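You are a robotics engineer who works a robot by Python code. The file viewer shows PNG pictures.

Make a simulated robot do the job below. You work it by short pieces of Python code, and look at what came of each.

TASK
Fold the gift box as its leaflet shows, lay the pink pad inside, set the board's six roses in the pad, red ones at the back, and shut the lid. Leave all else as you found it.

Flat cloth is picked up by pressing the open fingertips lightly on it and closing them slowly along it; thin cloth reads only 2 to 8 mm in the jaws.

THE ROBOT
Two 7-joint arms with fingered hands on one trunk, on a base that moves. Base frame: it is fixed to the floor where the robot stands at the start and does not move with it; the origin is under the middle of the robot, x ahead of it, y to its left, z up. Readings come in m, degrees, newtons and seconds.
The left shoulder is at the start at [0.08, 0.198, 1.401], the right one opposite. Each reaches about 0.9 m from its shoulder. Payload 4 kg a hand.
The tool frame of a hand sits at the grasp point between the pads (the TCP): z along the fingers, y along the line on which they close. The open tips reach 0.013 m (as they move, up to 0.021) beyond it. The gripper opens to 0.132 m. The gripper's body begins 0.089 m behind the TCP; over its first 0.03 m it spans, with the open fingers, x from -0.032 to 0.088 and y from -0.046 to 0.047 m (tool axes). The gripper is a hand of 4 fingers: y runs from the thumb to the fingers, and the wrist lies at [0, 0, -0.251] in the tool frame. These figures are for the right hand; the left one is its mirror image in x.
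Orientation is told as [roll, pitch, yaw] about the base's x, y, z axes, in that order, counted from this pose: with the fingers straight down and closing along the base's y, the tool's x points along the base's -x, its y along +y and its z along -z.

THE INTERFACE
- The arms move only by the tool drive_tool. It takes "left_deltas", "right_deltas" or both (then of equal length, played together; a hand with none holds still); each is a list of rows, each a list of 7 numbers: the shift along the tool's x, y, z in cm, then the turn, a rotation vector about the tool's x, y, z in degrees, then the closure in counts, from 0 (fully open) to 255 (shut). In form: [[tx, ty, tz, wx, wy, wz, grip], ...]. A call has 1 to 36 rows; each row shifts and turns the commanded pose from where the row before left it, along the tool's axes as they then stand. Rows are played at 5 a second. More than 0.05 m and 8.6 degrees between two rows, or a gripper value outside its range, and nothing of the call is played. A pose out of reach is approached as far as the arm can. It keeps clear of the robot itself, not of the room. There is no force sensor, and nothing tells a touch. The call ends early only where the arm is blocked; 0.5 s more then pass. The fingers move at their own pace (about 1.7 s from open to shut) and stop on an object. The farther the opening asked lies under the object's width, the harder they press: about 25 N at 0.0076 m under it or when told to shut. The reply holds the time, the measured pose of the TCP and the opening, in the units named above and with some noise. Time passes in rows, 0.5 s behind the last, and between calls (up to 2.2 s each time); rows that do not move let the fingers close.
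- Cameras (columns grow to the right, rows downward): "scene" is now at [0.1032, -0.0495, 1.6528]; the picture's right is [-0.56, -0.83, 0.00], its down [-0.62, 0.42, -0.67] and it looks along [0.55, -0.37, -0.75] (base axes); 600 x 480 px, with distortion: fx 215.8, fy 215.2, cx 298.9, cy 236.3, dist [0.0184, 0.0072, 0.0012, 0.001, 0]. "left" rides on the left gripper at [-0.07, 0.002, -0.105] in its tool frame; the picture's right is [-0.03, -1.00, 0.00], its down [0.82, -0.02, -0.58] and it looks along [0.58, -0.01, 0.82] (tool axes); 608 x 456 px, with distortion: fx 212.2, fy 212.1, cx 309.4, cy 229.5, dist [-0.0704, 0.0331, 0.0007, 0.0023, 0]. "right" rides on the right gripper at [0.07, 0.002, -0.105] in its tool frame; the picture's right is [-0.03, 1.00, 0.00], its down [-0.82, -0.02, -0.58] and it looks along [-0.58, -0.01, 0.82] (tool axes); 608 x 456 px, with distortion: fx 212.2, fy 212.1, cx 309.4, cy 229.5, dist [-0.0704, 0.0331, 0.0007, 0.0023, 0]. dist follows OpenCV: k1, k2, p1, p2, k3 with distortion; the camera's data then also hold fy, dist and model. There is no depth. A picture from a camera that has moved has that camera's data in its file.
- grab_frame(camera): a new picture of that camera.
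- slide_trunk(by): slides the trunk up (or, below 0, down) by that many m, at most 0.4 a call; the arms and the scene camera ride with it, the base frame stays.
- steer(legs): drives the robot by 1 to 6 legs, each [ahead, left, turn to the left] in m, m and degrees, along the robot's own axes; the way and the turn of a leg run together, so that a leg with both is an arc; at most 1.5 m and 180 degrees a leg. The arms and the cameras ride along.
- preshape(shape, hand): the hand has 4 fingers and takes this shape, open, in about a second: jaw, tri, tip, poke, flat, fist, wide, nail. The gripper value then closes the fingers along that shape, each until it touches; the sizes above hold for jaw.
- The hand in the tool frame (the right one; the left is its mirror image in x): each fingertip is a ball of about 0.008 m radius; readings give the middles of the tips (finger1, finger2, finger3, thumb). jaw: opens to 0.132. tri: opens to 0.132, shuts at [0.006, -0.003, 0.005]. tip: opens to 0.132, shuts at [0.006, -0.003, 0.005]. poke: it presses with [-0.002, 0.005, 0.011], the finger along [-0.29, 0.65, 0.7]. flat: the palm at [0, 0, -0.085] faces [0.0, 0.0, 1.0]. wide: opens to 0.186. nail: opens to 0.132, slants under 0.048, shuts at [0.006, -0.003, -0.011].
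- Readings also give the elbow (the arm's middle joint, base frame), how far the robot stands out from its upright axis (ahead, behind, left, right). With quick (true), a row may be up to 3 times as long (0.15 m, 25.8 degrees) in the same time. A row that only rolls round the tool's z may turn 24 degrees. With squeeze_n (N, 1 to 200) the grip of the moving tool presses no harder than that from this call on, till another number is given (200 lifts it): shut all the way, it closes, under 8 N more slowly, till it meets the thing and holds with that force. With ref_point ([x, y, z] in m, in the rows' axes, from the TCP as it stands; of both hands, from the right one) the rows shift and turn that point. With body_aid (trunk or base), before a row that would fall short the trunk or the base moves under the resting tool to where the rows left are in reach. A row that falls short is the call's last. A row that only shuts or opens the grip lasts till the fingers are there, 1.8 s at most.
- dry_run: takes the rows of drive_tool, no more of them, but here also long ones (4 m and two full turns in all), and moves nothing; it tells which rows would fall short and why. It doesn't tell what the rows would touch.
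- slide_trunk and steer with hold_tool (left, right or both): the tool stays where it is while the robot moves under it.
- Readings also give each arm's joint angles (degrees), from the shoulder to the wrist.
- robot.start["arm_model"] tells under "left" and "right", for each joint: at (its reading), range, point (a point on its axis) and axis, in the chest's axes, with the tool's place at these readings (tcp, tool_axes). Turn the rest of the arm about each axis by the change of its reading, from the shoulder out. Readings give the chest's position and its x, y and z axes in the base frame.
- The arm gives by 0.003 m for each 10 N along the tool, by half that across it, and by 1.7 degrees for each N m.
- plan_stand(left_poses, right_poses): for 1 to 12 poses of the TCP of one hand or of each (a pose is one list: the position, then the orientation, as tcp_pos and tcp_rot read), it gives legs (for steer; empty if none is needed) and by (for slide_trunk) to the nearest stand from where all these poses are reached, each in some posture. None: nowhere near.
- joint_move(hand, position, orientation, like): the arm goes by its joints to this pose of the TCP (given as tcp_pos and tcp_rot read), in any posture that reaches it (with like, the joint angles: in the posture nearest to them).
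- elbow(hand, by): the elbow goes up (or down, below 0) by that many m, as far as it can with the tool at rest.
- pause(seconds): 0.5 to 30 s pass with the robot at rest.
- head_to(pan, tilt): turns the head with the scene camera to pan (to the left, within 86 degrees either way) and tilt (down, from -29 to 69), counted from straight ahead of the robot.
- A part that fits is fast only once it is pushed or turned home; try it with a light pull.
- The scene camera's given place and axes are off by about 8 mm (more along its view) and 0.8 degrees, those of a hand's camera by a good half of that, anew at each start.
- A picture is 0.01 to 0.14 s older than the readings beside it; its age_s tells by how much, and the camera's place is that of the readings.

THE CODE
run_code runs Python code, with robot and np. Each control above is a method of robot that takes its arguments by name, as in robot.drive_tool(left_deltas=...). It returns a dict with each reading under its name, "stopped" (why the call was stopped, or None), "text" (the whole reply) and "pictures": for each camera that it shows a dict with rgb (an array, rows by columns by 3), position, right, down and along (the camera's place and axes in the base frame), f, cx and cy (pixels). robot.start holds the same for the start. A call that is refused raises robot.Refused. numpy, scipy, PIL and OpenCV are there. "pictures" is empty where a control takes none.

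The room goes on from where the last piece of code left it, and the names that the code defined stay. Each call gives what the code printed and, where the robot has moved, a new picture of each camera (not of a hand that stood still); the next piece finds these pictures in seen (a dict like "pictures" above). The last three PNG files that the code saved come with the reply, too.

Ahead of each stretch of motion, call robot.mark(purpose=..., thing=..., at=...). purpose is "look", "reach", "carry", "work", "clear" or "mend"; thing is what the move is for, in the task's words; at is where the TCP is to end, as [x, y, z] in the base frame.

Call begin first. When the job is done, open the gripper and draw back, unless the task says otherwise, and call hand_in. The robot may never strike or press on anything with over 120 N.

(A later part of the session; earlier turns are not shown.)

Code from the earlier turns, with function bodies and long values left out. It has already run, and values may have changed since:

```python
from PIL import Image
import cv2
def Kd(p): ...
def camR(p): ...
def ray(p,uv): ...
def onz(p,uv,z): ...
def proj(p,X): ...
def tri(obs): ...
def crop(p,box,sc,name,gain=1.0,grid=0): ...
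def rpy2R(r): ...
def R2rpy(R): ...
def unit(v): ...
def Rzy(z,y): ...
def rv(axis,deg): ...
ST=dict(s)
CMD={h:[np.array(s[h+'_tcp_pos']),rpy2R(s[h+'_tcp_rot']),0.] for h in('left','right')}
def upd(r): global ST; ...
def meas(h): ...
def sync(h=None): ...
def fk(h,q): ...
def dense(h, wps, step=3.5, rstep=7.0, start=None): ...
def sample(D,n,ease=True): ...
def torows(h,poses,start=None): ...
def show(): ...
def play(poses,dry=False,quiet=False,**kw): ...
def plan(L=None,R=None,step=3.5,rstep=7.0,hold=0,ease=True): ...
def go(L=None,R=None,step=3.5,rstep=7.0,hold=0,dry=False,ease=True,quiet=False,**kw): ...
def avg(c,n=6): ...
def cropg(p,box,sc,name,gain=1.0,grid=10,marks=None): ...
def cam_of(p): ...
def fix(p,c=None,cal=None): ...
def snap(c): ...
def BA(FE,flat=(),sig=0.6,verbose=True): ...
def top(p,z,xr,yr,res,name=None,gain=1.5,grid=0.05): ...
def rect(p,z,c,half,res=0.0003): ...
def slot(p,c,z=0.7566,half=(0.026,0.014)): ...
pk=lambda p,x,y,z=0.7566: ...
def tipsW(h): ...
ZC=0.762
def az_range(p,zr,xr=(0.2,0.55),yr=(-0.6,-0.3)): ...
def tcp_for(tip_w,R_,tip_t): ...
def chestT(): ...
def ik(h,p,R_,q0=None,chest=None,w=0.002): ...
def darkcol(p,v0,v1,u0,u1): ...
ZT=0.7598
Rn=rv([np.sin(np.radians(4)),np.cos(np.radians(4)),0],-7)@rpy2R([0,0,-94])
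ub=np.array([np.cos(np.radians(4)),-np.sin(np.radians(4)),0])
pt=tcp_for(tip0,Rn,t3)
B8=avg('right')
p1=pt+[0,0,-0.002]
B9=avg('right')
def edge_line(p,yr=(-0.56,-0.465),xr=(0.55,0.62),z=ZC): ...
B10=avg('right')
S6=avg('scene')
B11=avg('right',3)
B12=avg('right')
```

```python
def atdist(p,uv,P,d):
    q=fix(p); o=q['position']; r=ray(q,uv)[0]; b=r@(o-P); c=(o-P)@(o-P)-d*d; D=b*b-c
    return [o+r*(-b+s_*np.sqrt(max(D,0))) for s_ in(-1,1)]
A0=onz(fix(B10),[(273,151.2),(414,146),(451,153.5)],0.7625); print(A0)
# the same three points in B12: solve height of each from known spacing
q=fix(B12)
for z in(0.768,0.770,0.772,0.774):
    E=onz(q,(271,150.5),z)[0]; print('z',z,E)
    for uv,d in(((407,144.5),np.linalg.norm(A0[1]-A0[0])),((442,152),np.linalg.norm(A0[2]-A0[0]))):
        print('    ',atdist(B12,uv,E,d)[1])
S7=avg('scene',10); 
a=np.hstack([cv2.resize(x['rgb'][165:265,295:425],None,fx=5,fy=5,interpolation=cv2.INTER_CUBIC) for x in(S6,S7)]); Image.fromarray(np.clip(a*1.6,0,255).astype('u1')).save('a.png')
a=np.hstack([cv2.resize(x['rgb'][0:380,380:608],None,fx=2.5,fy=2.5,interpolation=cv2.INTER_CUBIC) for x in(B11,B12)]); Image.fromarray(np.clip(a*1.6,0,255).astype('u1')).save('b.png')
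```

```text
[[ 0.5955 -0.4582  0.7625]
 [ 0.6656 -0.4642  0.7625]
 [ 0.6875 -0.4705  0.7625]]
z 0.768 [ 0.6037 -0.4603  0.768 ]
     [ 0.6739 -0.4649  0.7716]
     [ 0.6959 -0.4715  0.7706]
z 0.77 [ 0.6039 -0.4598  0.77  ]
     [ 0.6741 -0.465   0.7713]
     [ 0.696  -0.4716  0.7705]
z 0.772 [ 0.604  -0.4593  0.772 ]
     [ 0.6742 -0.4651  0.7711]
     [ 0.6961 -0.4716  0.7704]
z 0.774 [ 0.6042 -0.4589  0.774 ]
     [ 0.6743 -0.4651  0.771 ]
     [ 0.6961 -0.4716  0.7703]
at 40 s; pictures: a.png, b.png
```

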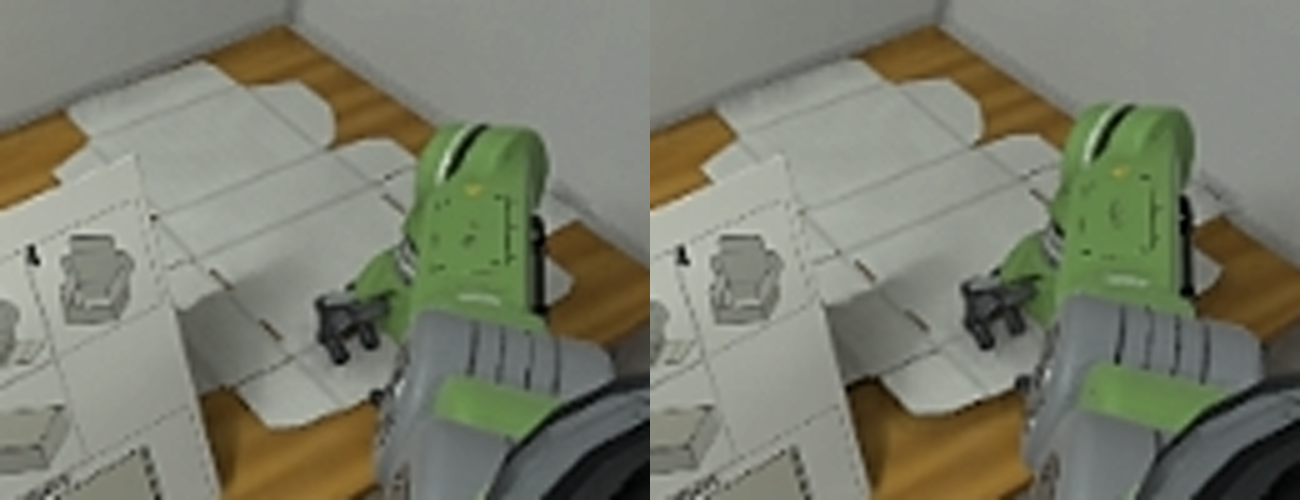

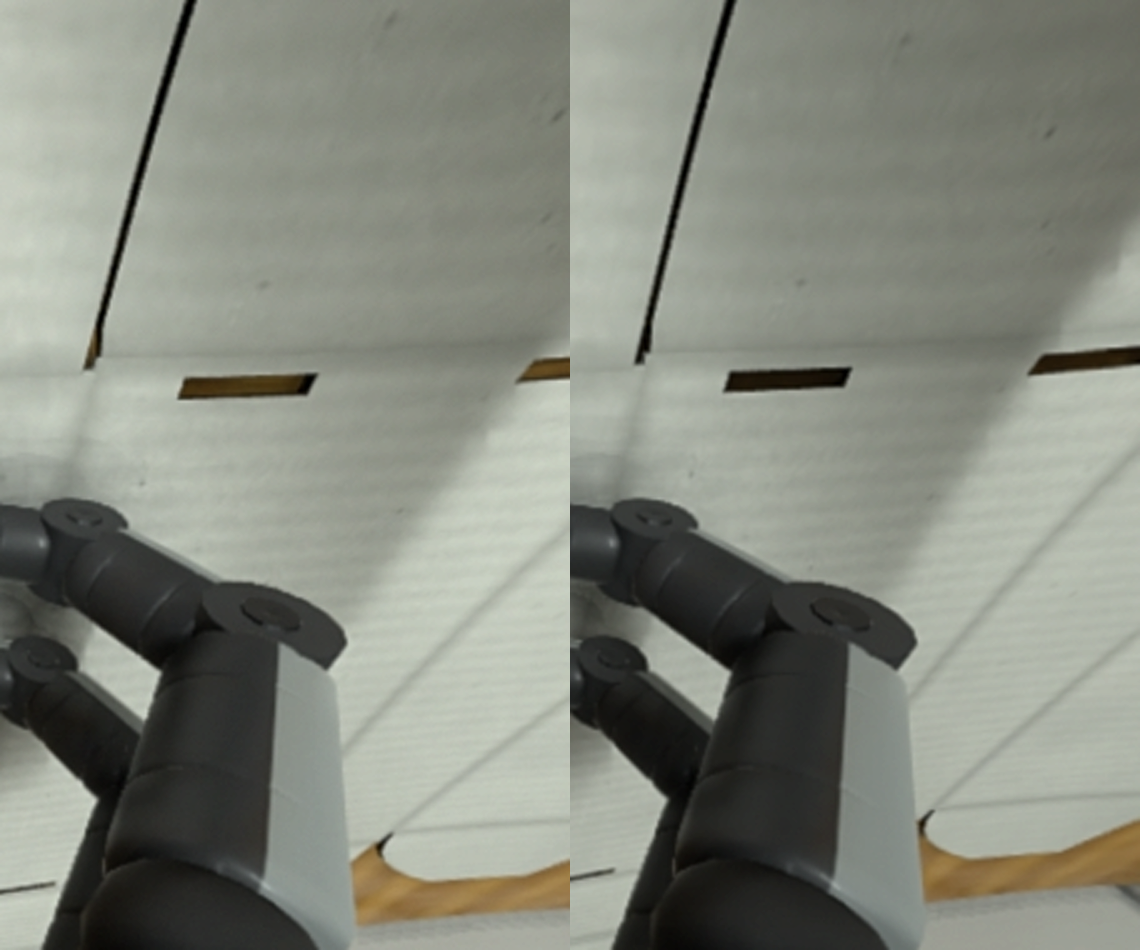

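```python
vb=np.cross([0,0,1],ub)
Rb=rpy2R([0,0,-94])
def ori(pitch,roll,yaw): return rv([0,0,1],yaw)@rv(ub,-roll)@rv(vb,-pitch)@Rb
print(np.abs(ori(7,0,0)-Rn).max(), ori(19,28,6)[:,2])
Ct=np.array([-0.0179,-0.027,-0.010])+Rn.T@(0.008*ub+[0,0,-0.0065])
C0=CMD['right'][0]+Rn@Ct; print(C0)
def atC(C,Q): return C-Q@Ct
C1=C0+ub*0.0035+[0,0,0.04]
q=None
for C,o in((C0,(7,0,0)),(C1,(12,0,0)),(C1,(12,0,5)),(C1,(15,14,5)),(C1,(19,28,4)),(C1,(19,31,4)),(C1,(19,30,-10)),(C1,(19,30,-30))):
    Q=ori(*o); pt=atC(C,Q); q,e,ea,pts=ik('right',pt,Q,q)
    tp=pt+np.array(ST['right_fingertips'])@Q.T-C
    print(o,q.round(0),round(e,1),round(ea,1),'wrist',(pt-0.251*Q[:,2]).round(3)); print('    u,z:',[(round(t@ub*1000),round(t[2]*1000)) for t in tp])
```

```text
0.0 [ 0.3409 -0.4323 -0.8348]
[ 0.5999 -0.5267  0.7728]
(7, 0, 0) [ 53.  60.  -8.  29. 158.  92. 102.] 0.0 0.0 wrist [ 0.591 -0.508  1.022]
    u,z: [(44, 14), (44, 13), (-8, 6), (-8, 6)]
(12, 0, 0) [ 55.  49.   1.  45. 156. 106.  96.] 0.0 0.0 wrist [ 0.573 -0.507  1.06 ]
    u,z: [(43, 18), (42, 17), (-9, 6), (-8, 5)]
(12, 0, 5) [ 55.  49.   1.  44. 156. 107.  90.] 0.0 0.0 wrist [ 0.571 -0.51   1.06 ]
    u,z: [(40, 18), (42, 17), (-9, 6), (-12, 5)]
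(15, 14, 5) [ 53.  33.   6.  64. 153. 100.  94.] 0.0 0.0 wrist [ 0.557 -0.451  1.046]
    u,z: [(38, 11), (41, 19), (-9, 5), (-12, -4)]
(19, 28, 4) [ 50.  22.   6.  76. 154.  85. 100.] 0.0 0.0 wrist [ 0.541 -0.398  1.017]
    u,z: [(37, 4), (39, 19), (-10, 4), (-11, -13)]
(19, 31, 4) [ 50.  21.   6.  78. 153.  81. 102.] 0.0 0.0 wrist [ 0.541 -0.387  1.01 ]
    u,z: [(37, 1), (39, 19), (-10, 4), (-11, -15)]
(19, 30, -10) [ 46.  25.   5.  74. 142.  84. 119.] 0.0 0.0 wrist [ 0.576 -0.38   1.013]
    u,z: [(47, 2), (41, 19), (-9, 4), (-3, -14)]
(19, 30, -30) [ 42.  34.   2.  63. 128.  89. 143.] 0.0 0.0 wrist [ 0.628 -0.379  1.013]
    u,z: [(56, 2), (40, 19), (-7, 4), (9, -14)]
at 40 s; pictures: none, as the robot has not moved
```

```python
Q=ori(12,0,0)
go(None,[(atC(C0+ub*0.0012+[0,0,0.02],ori(9.5,0,0)),ori(9.5,0,0),187,0.7),(atC(C1,Q),Q,187,0.7)])
print(tipsW('right'),ST['right_fingertips'])
B13=avg('right'); cropg(B13,(200,130,500,320),4,'b.png',2.0,10)
```

```text
left [0.5771 0.4067 0.8897] [ 0.1  0.1 -0.1] open 0.132 err mm [-0.7  0.8  1. ] deg 0.0 q [6.9, -35.7, 84.2, 67.3, 112.8, 156.2, -164.0]
right [ 0.6225 -0.5093  0.8162] [ 11.7   0.1 -94.5] open 0.0345 err mm [-2.1  1.2  1.8] deg 0.6 q [54.9, 47.2, 1.9, 47.1, 154.7, 107.8, 95.6]
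t 41.8 base [0.1576, 0.171, 0.1] chest [0.1579, 0.1683, 1.2607]
[[ 0.6468 -0.4938  0.8321]
 [ 0.6436 -0.5286  0.8315]
 [ 0.5943 -0.5253  0.822 ]
 [ 0.5969 -0.4893  0.8223]] [[0.0174, 0.0258, -0.0109], [-0.0176, 0.0252, -0.0104], [-0.0182, -0.0251, -0.0112], [0.0179, -0.0253, -0.0114]]
at 42 s; pictures: scene, right, b.png
```

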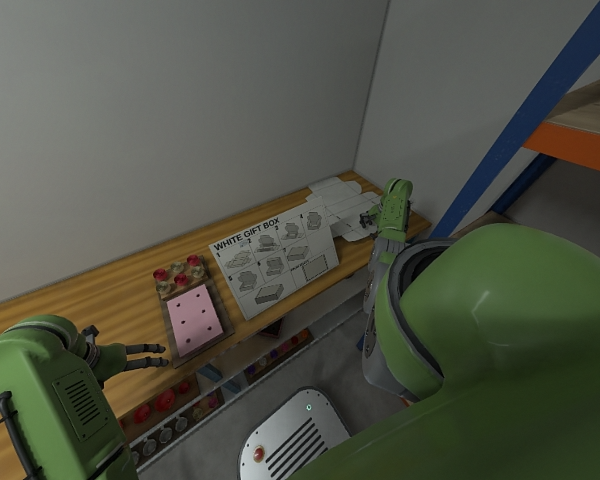

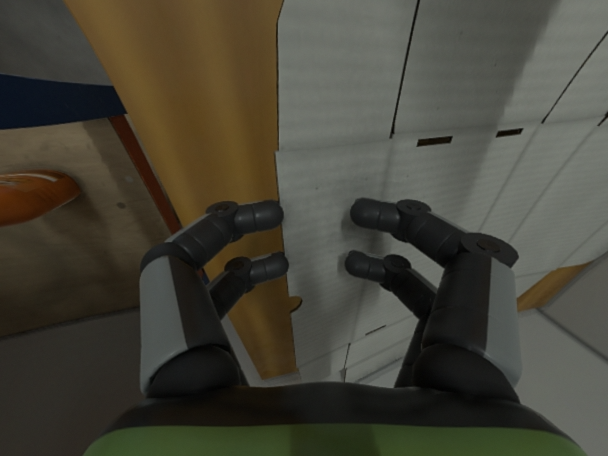

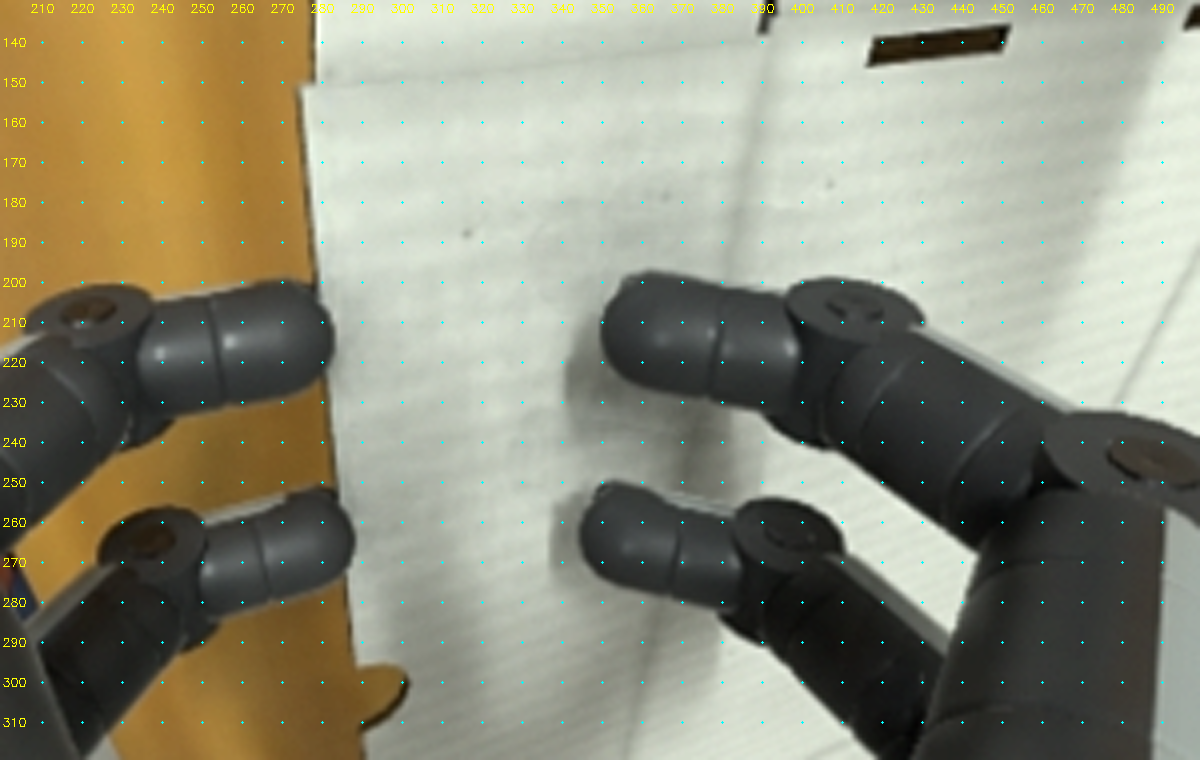

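```python
q=fix(B13); ze=0.772+(0.822-0.7777)
E=onz(q,(274.8,151.3),ze)[0]; print(E)
for uv,d in(((390.5,137.5),0.0703),((417,142.7),0.0927),((451.5,138.8),0.124),((496,133.5),0.174),((522,130.5),0.206),((543,123),0.229),((600,125),0.301)):
    print(d,atdist(B13,uv,E,d)[1])
cropg(B13,(400,90,608,330),4,'b.png',2.0,10)
S8=avg('scene',10); cropg(S8,(295,165,425,265),8,'a.png',1.6)
```

```text
[ 0.6077 -0.4588  0.8163]
0.0703 [ 0.6759 -0.4649  0.8004]
0.0927 [ 0.6973 -0.4715  0.7964]
0.124 [ 0.728  -0.4741  0.7908]
0.174 [ 0.7768 -0.4787  0.7805]
0.206 [ 0.8081 -0.4818  0.7748]
0.229 [ 0.8311 -0.4801  0.7707]
0.301 [ 0.9021 -0.494   0.7644]
at 42 s; pictures: b.png, a.png
```

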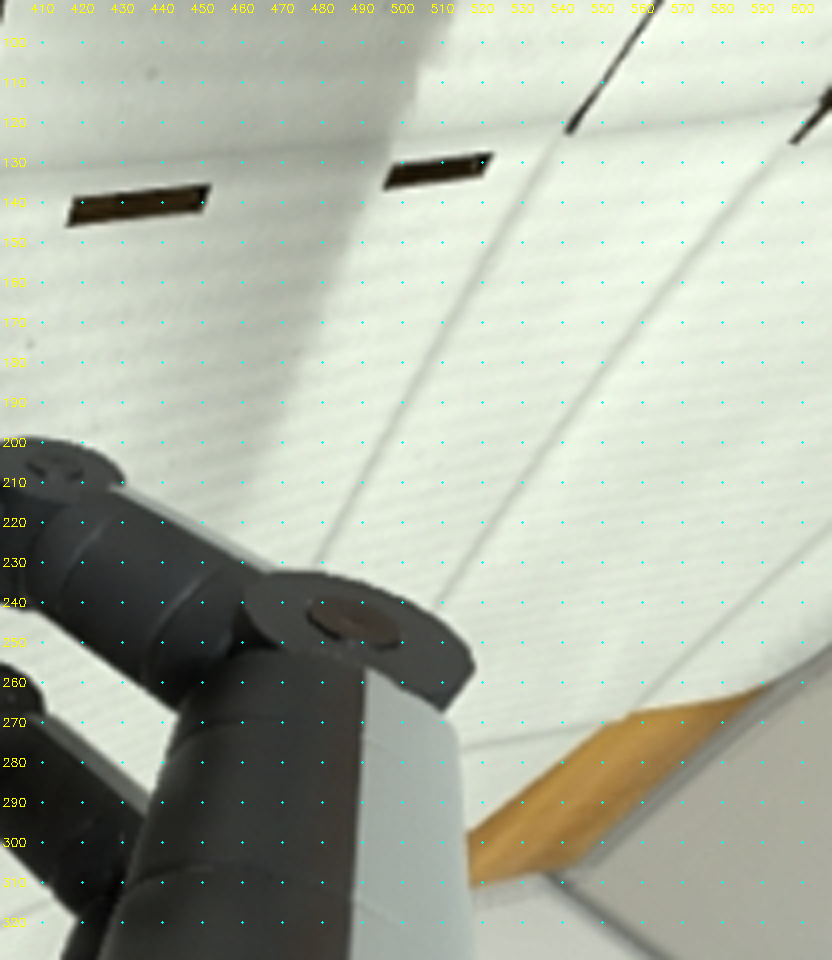

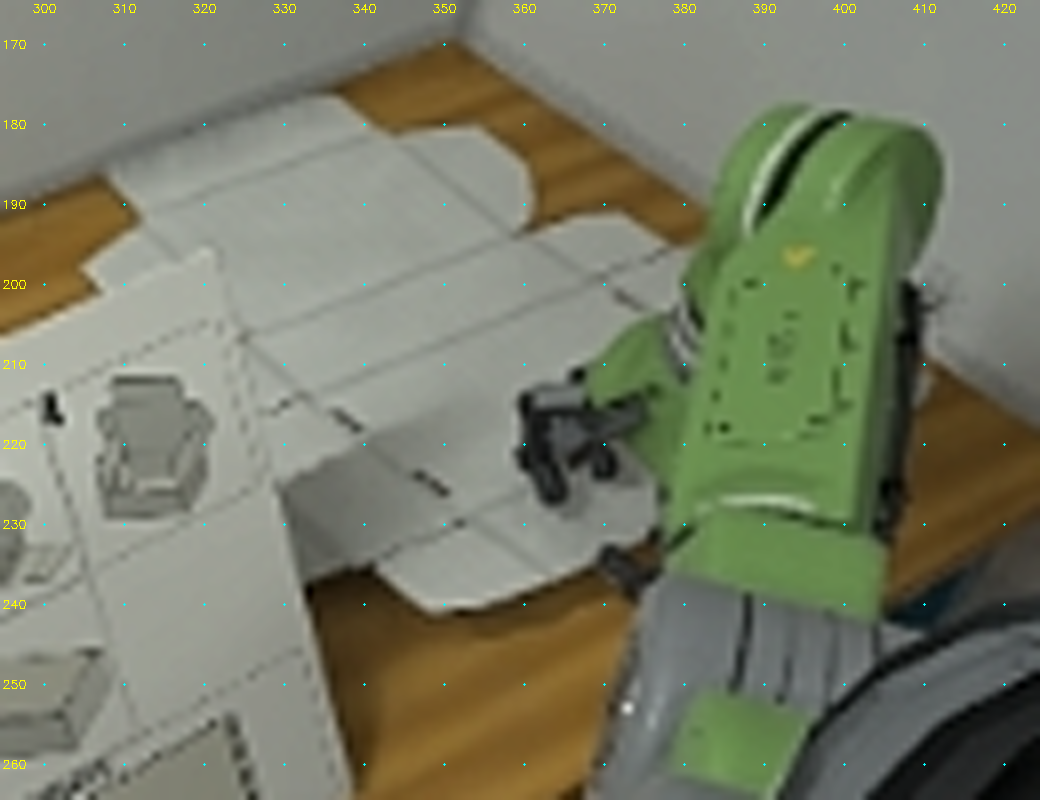

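```python
C2=C1+ub*0.003
W=[(atC(C2,ori(12,0,3)),ori(12,0,3),187)]+[(atC(C2,ori(*o)),ori(*o),187) for o in((12.5,4,5),(13.5,12,5),(14.5,22,5),(16,33,4))]
go(None,W,rstep=4.0,step=1.0)
print(tipsW('right'),ST['right_fingertips'])
B14=avg('right'); cropg(B14,(150,100,500,340),4,'b.png',2.0,10)
```

```text
left [0.5773 0.4067 0.8896] [ 0.1  0.1 -0.1] open 0.132 err mm [-0.5  0.8  0.9] deg 0.0 q [6.8, -35.7, 84.3, 67.3, 112.8, 156.2, -164.0]
right [ 0.6256 -0.5085  0.8043] [ 15.8 -33.  -90.1] open 0.0345 err mm [-0.6  2.  -1.2] deg 0.3 q [47.4, 20.5, 6.6, 76.7, 147.2, 81.5, 105.3]
t 44.6 base [0.1575, 0.171, 0.1] chest [0.1587, 0.1676, 1.2613]
[[ 0.6475 -0.4844  0.8095]
 [ 0.647  -0.5141  0.828 ]
 [ 0.5984 -0.5216  0.8175]
 [ 0.5982 -0.4924  0.7966]] [[0.0174, 0.0258, -0.0109], [-0.0176, 0.0252, -0.0104], [-0.0182, -0.0251, -0.0112], [0.0177, -0.0258, -0.0097]]
at 45 s; pictures: scene, right, b.png
```

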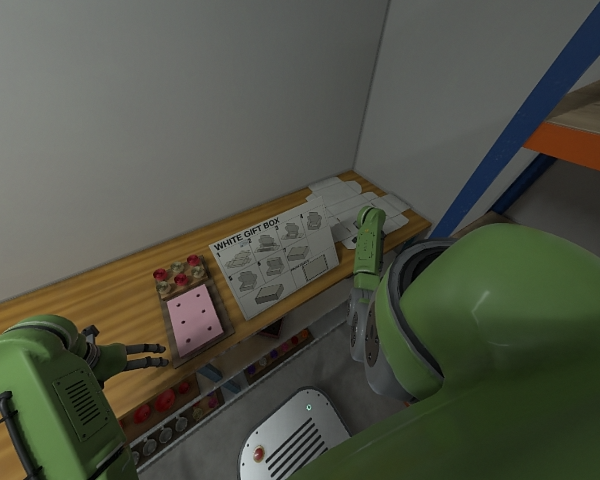

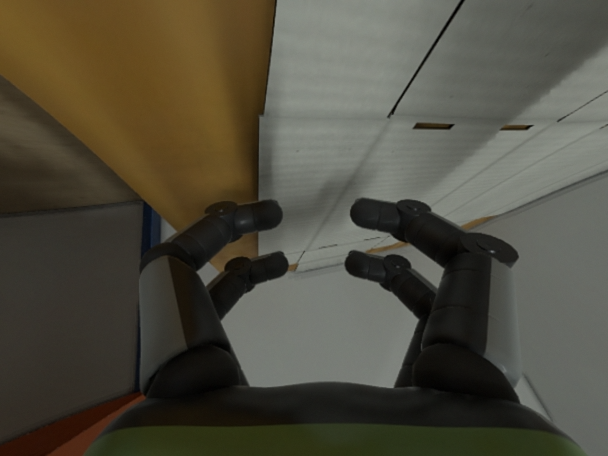

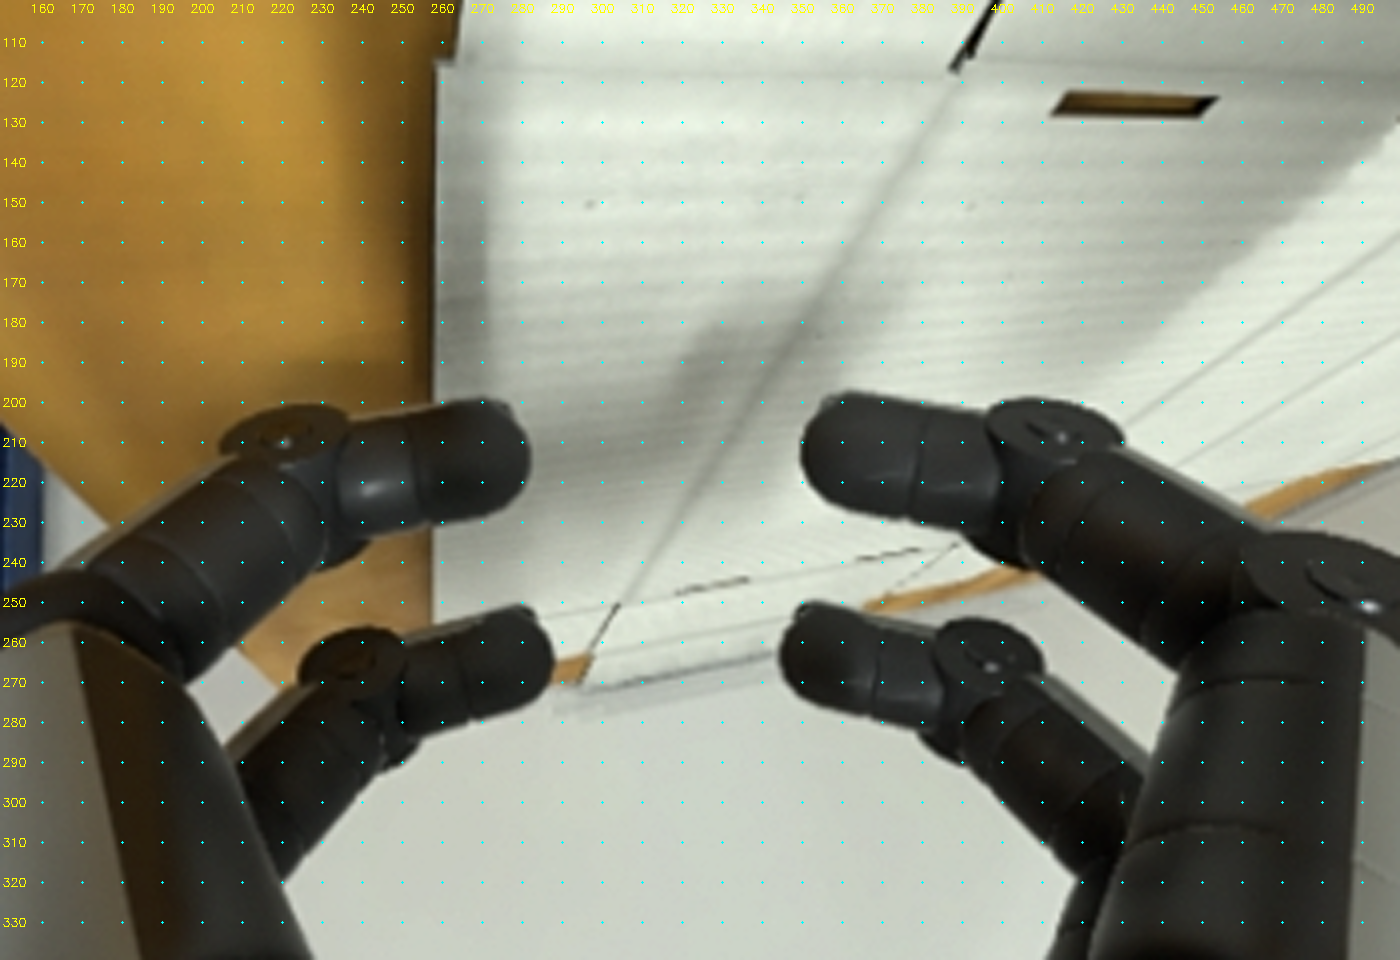

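```python
q=fix(B14)
print(onz(q,[(258.8,114.5),(388.5,116.5),(414.5,125.3),(451.5,126),(502,127.5),(531,127.5),(559,121)],0.762))
top(B14,ZC,(0.5,0.95),(-0.9,-0.36),0.0005,'a.png',1.8);
cropg(B14,(230,0,420,200),6,'b.png',2.0,10)
```

```text
[[ 0.6026 -0.4604  0.762 ]
 [ 0.6741 -0.4662  0.762 ]
 [ 0.6965 -0.4736  0.762 ]
 [ 0.7275 -0.4762  0.762 ]
 [ 0.7784 -0.4812  0.762 ]
 [ 0.8112 -0.4843  0.762 ]
 [ 0.8336 -0.481   0.762 ]]
at 45 s; pictures: a.png, b.png
```

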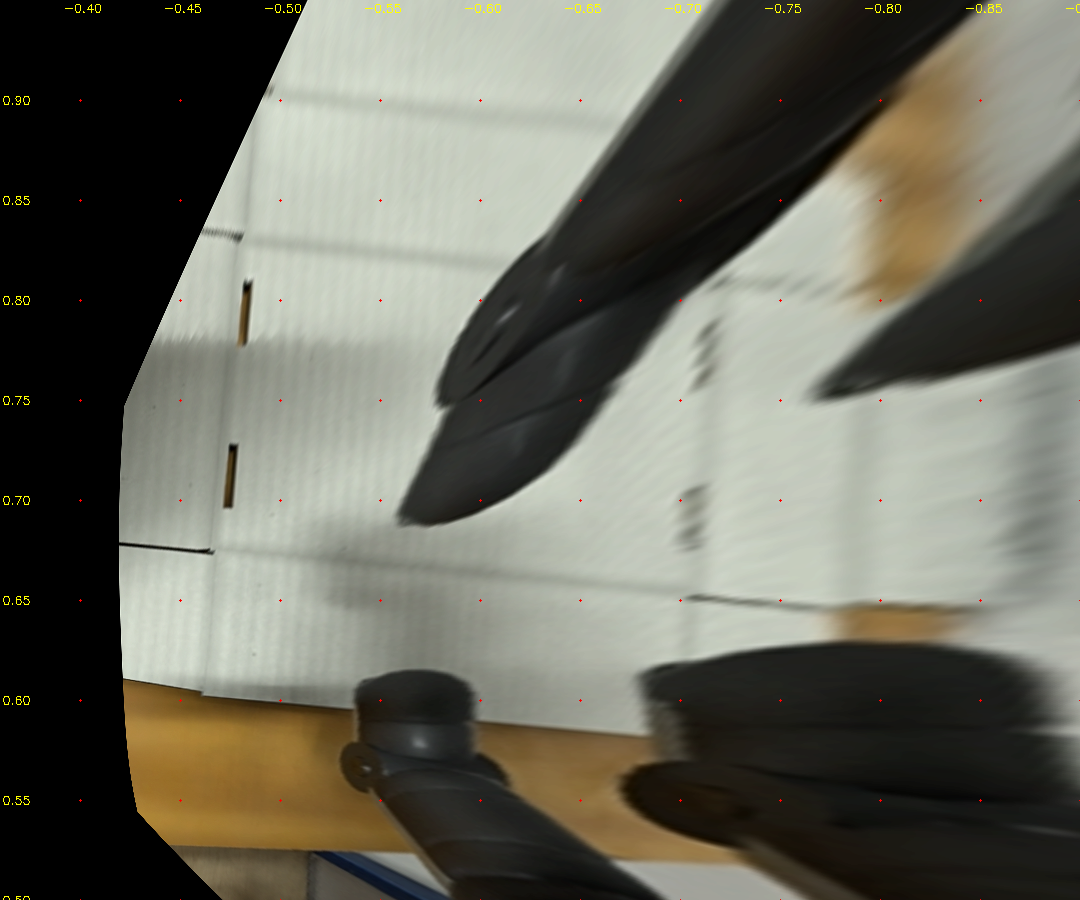

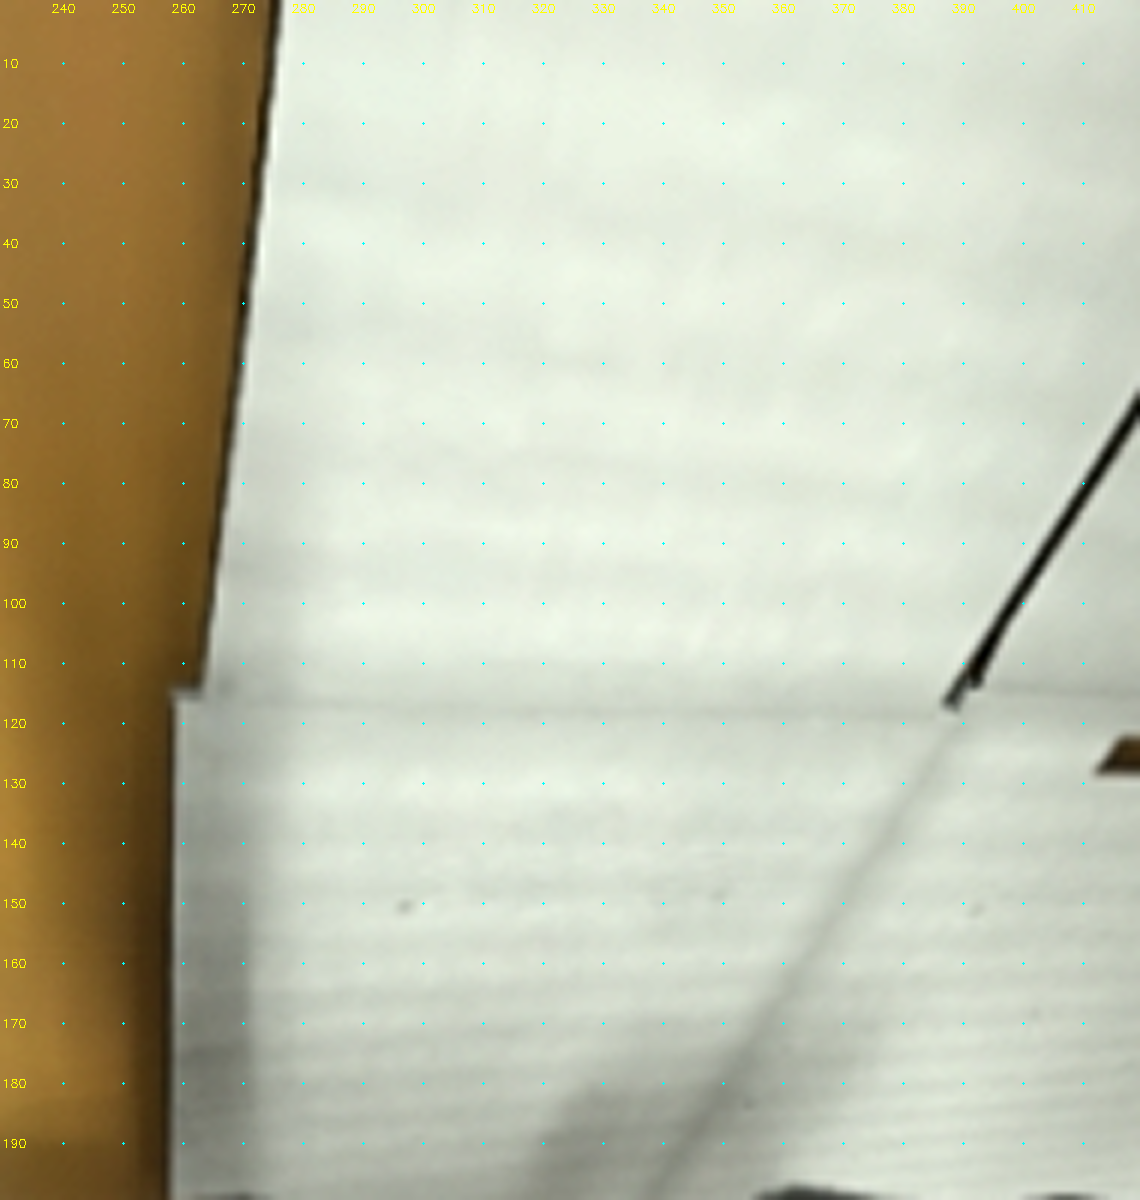

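```python
robot.mark(purpose='mend',thing='gift box blank, front edge',at=[0.61,-0.53,0.765])
th=np.radians(-4.9); ub=np.array([np.cos(th),np.sin(th),0]); vb=np.cross([0,0,1],ub); Rb=rpy2R([0,0,-90-4.9])
Q=ori(3,0,0)
Lw=[((0.52,0.47,1.02),rpy2R([0,0,35]),0)]
Rw=[((0.565,-0.525,0.89),Q,172)]
r=go(Lw,Rw,dry=True)
if 'every row' in r['text']:
    go(Lw,Rw)
    r=upd(robot.steer(legs=[[0.04,0.0,0]])); print(r['stopped'])
    r=upd(robot.slide_trunk(by=-0.10)); print(r['stopped']); sync(); show(); print(ST['right_fingertips'])
    B15=avg('right'); top(B15,ZC,(0.53,0.73),(-0.66,-0.44),0.00025,'a.png',2,grid=0.01)
```

```text
left hand would fall short: row 2, 3, 4, 5, 6, 7 (row 2: the arm would meet the robot's body; short by 0.025 m and 6.0 degrees; the last pose is in reach with the trunk moved by 0.15 m; with body_aid the robot looks for a place from which the rows are in reach)
left fingertips at the last pose, as now bent (base frame): [[0.492, 0.542, 1.016], [0.462, 0.522, 1.016], [0.547, 0.4, 1.016], [0.577, 0.421, 1.016]]
right fingertips at the last pose, as now bent (base frame): [[0.591, -0.508, 0.903], [0.587, -0.543, 0.903], [0.537, -0.539, 0.9], [0.54, -0.503, 0.899]]
at 45 s; pictures: scene
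```

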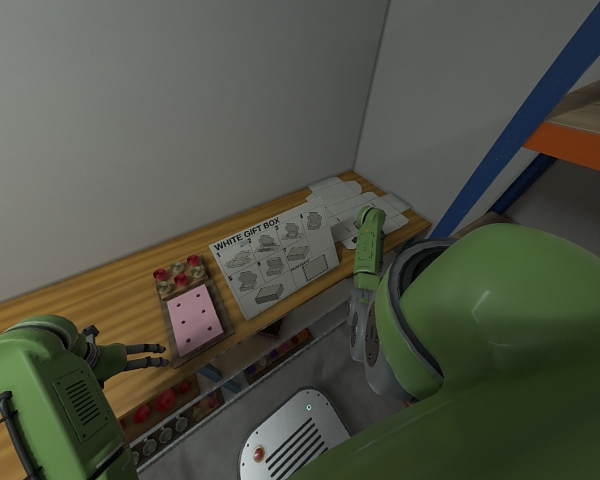

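```python
Lw=[((0.68,0.55,0.97),rpy2R([0,-15,35]),0)]
r=go(Lw,Rw,dry=True)
if 'every row' in r['text']:
    go(Lw,Rw)
    r=upd(robot.steer(legs=[[0.04,0.0,0]])); print(r['stopped'])
    r=upd(robot.slide_trunk(by=-0.10)); print(r['stopped']); sync(); show(); print(ST['right_fingertips'])
    B15=avg('right'); top(B15,ZC,(0.53,0.73),(-0.66,-0.44),0.00025,'a.png',2,grid=0.01)
```

```text
every row is in reach
left fingertips at the last pose, as now bent (base frame): [[0.652, 0.623, 0.97], [0.624, 0.603, 0.961], [0.709, 0.482, 0.961], [0.737, 0.502, 0.971]]
right fingertips at the last pose, as now bent (base frame): [[0.591, -0.508, 0.903], [0.587, -0.543, 0.903], [0.537, -0.539, 0.9], [0.54, -0.503, 0.899]]
left [0.6805 0.5522 0.971 ] [  0.2 -14.8  35.2] open 0.132 err mm [0.5 2.2 1. ] deg 0.4 q [21.1, -9.0, 79.5, 54.0, 120.5, 142.4, -133.4]
right [ 0.5634 -0.5236  0.8902] [  3.    0.1 -95.4] open 0.0408 err mm [-1.6  1.4  0.2] deg 0.5 q [57.6, 47.4, 8.5, 52.4, 132.0, 135.2, 77.9]
t 46.5 base [0.1575, 0.171, 0.1] chest [0.1585, 0.1688, 1.2592]
None
None
left [0.7187 0.5527 0.8706] [  0.2 -14.9  35.1] open 0.132 err mm [0. 0. 0.] deg 0.0 q [21.0, -9.2, 79.0, 54.6, 120.7, 142.0, -133.1]
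right [ 0.6053 -0.5223  0.7909] [  2.9  -0.1 -95.2] open 0.0408 err mm [0. 0. 0.] deg 0.0 q [57.5, 47.5, 8.0, 52.5, 132.3, 134.7, 78.3]
t 49.8 base [0.1992, 0.1684, -0.1] chest [0.1979, 0.1677, 1.1614]
[[0.0173, 0.0293, -0.0105], [-0.018, 0.0293, -0.0109], [-0.0187, -0.0292, -0.0109], [0.0187, -0.0285, -0.0103]]
at 50 s; pictures: scene, right, left, a.png
```

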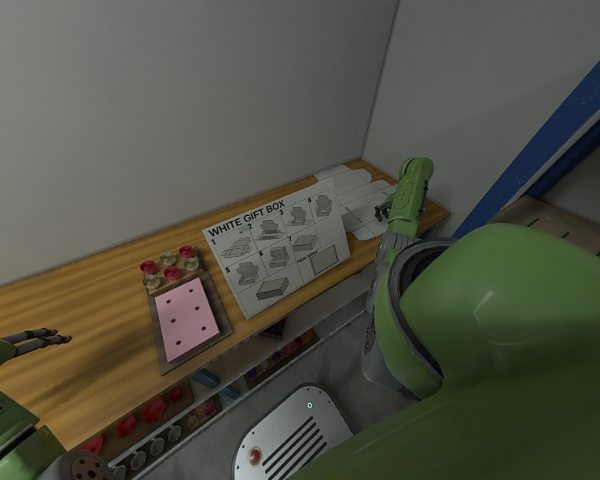

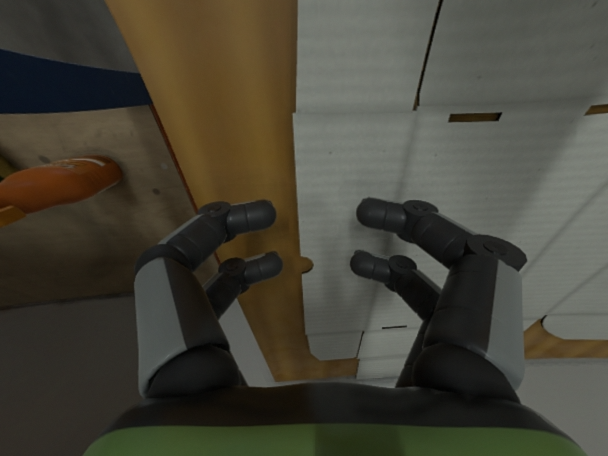

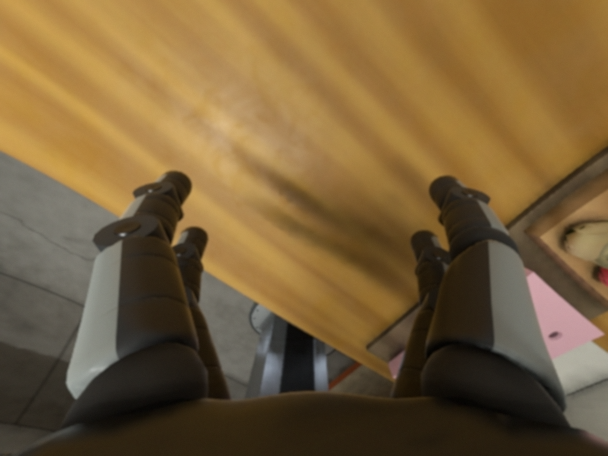

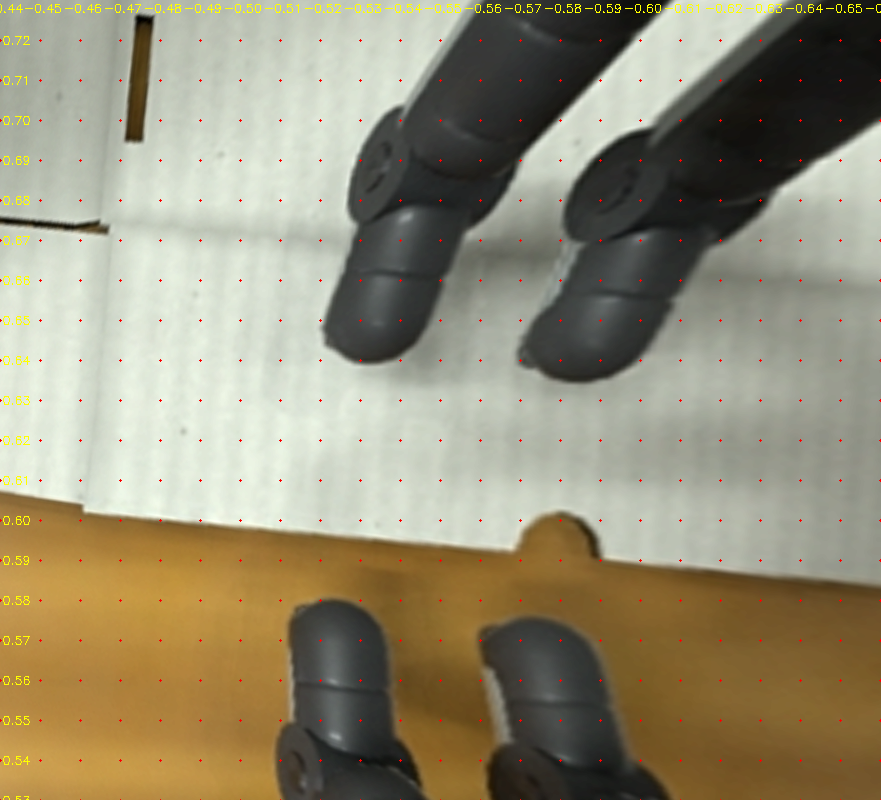

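```python
th=np.radians(-5.2); ub=np.array([np.cos(th),np.sin(th),0]); vb=np.cross([0,0,1],ub); Rb=rpy2R([0,0,-90-5.2])
Q0=ori(4,0,0); tm=np.array([0,-0.0289,-0.0106])
Ct=tm+Q0.T@(0.0079*ub+[0,0,-0.0065])
Eg=np.array([0.5957,-0.530,ZT+0.001]); Cr=Eg+ub*0.0712
def arcC(th_,r): return Cr+r*(-np.cos(np.radians(th_))*ub+np.sin(np.radians(th_))*np.array([0,0,1.]))
G=172
Cs=Eg-ub*0.006+[0,0,-0.002]
W=[(atC(Cs+[0,0,0.006],Q0),Q0,G,1.5),(atC(Cs,Q0),Q0,G,0.4),(atC(Cs+ub*0.0115,Q0),Q0,G,0.3)]
for t in(3,7,12,20,30):
    Q=ori(4+min(t,12),0,0); W.append((atC(arcC(t,0.0657),Q),Q,G,0.45))
q=None
for w in W: q,e,ea,_=ik('right',w[0],w[1],q); print(q.round(0),round(e,1))
r=go(None,W,rstep=3,dry=True)
if 'every row' in r['text']:
    robot.mark(purpose='work',thing='gift box front wall',at=list(map(float,W[-1][0])))
    go(None,W,rstep=3)
    print(tipsW('right'),ST['right_fingertips'])
    B16=avg('right'); cropg(B16,(150,60,550,340),3,'b.png',2.0,20)
```

```text
[ 58.  51.   3.  48. 140. 124.  85.] 0.0
[ 58.  51.   2.  48. 141. 122.  86.] 0.0
[ 57.  54.   0.  45. 143. 119.  88.] 0.0
[ 58.  51.   2.  49. 144. 121.  87.] 0.0
[ 59.  48.   4.  53. 147. 122.  86.] 0.0
[ 61.  45.   5.  58. 151. 122.  86.] 0.0
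[ 61.  45.   6.  58. 151. 123.  85.] 0.0
[ 60.  46.   6.  58. 150. 124.  85.] 0.0
every row is in reach
right fingertips at the last pose, as now bent (base frame): [[0.659, -0.518, 0.815], [0.655, -0.554, 0.815], [0.6, -0.549, 0.798], [0.603, -0.513, 0.799]]
left [0.718  0.5516 0.8715] [  0.1 -15.   35.1] open 0.132 err mm [-0.7 -1.1  0.9] deg 0.1 q [20.9, -8.9, 78.7, 54.4, 120.8, 141.8, -132.9]
right [ 0.6249 -0.5347  0.7951] [ 15.7  -0.2 -95.3] open 0.0431 err mm [-6.6 -1.4 -1. ] deg 0.4 q [60.6, 45.4, 6.3, 58.1, 149.1, 125.1, 84.1]
t 53.9 base [0.1991, 0.1684, -0.1] chest [0.196, 0.1688, 1.1609]
[[ 0.644  -0.5191  0.8128]
 [ 0.6399 -0.554   0.8121]
 [ 0.5896 -0.5501  0.7957]
 [ 0.5922 -0.5139  0.7958]] [[0.0172, 0.0217, -0.0124], [-0.0179, 0.0207, -0.0118], [-0.0186, -0.0323, -0.0096], [0.0177, -0.033, -0.0101]]
at 54 s; pictures: scene, right, b.png
```

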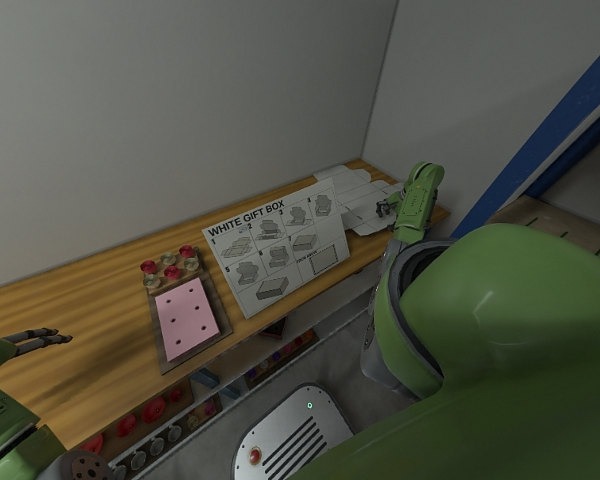

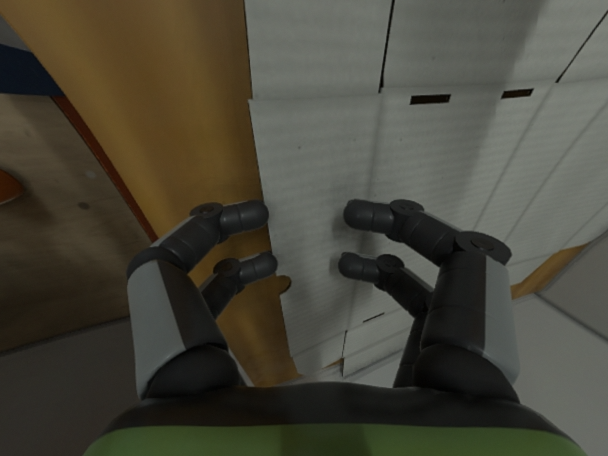

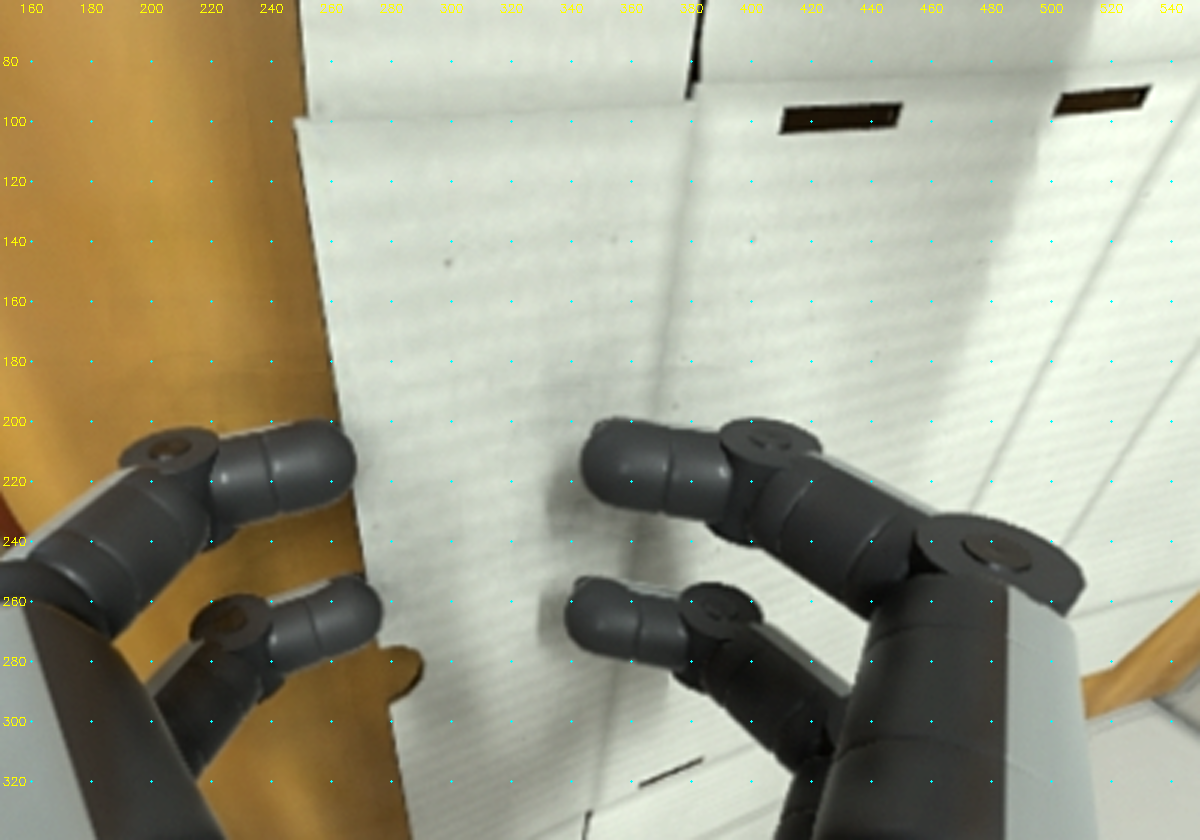

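```python
def shape(p,E_uv,ze,pts):
    E=onz(fix(p),E_uv,ze)[0]; print('E',E)
    for uv,d in pts: print(d,atdist(p,uv,E,d)[1])
shape(B16,(248.3,99),0.7905,(((379,92.5),0.0712),((409.7,100),0.0937),((449.5,97.7),0.125),((502,94.3),0.175),((531.5,91.7),0.207),((557,81),0.230)))
S9=avg('scene',10); cropg(S9,(300,150,430,250),8,'a.png',1.6)
```

```text
E [ 0.6044 -0.4629  0.7905]
0.0712 [ 0.6742 -0.4691  0.7779]
0.0937 [ 0.6961 -0.4753  0.7759]
0.125 [ 0.7273 -0.4777  0.7734]
0.175 [ 0.7769 -0.482   0.7682]
0.207 [ 0.8085 -0.4849  0.7646]
0.23 [ 0.8318 -0.4821  0.7619]
at 54 s; pictures: a.png
```

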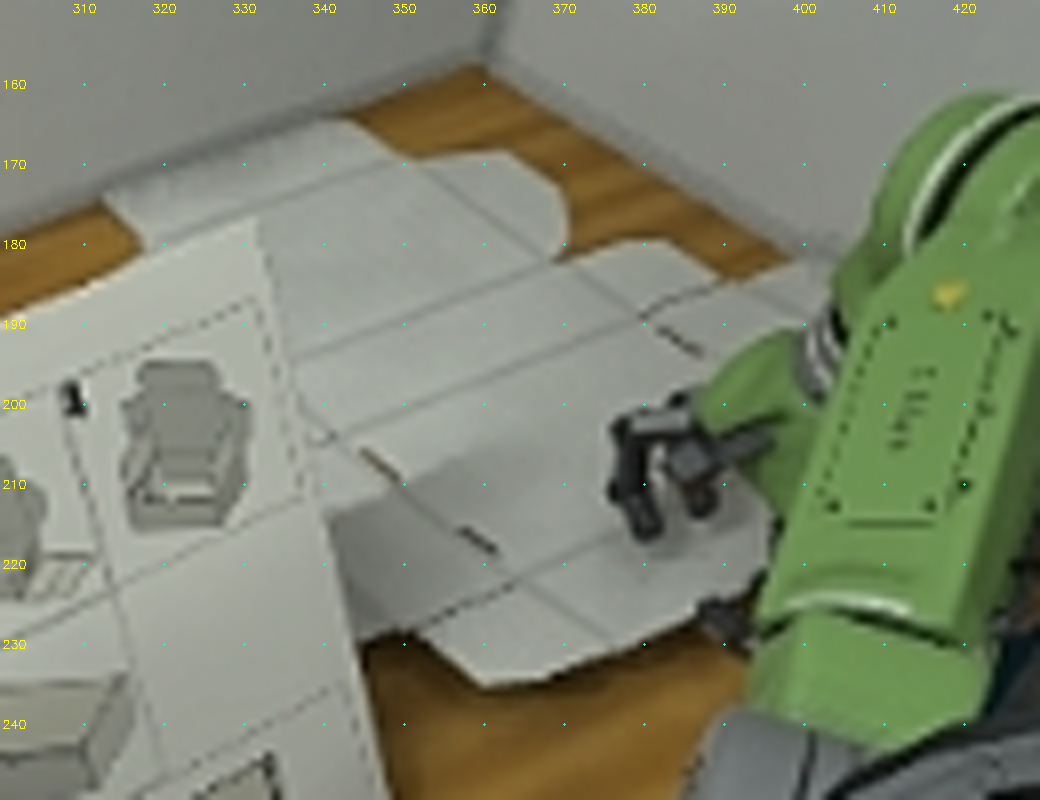

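```python
Q=ori(16,0,0); C=arcC(30,0.0657)
go(None,[(atC(C+ub*0.005+[0,0,0.002],Q),Q,G,0.2)],ease=False)
print(tipsW('right'),ST['right_fingertips'])
B17=avg('right'); cropg(B17,(150,40,590,340),3,'b.png',2.0,20)
```

```text
left [0.7175 0.5525 0.8713] [  0.1 -15.   35.1] open 0.132 err mm [-1.2 -0.2  0.7] deg 0.1 q [20.9, -8.9, 78.7, 54.5, 120.8, 141.8, -132.9]
right [ 0.6278 -0.5354  0.799 ] [ 15.5  -0.1 -95.3] open 0.0431 err mm [-8.7 -1.7  0.9] deg 0.5 q [60.3, 46.4, 6.0, 57.2, 149.0, 124.8, 84.5]
t 55.0 base [0.199, 0.1685, -0.1] chest [0.1954, 0.1687, 1.1625]
[[ 0.6469 -0.5199  0.8167]
 [ 0.6429 -0.5547  0.8159]
 [ 0.5907 -0.5493  0.7981]
 [ 0.5919 -0.5132  0.7977]] [[0.0172, 0.0217, -0.0124], [-0.0179, 0.0207, -0.0118], [-0.0173, -0.0346, -0.0086], [0.0188, -0.0368, -0.0089]]
at 55 s; pictures: scene, right, b.png
```

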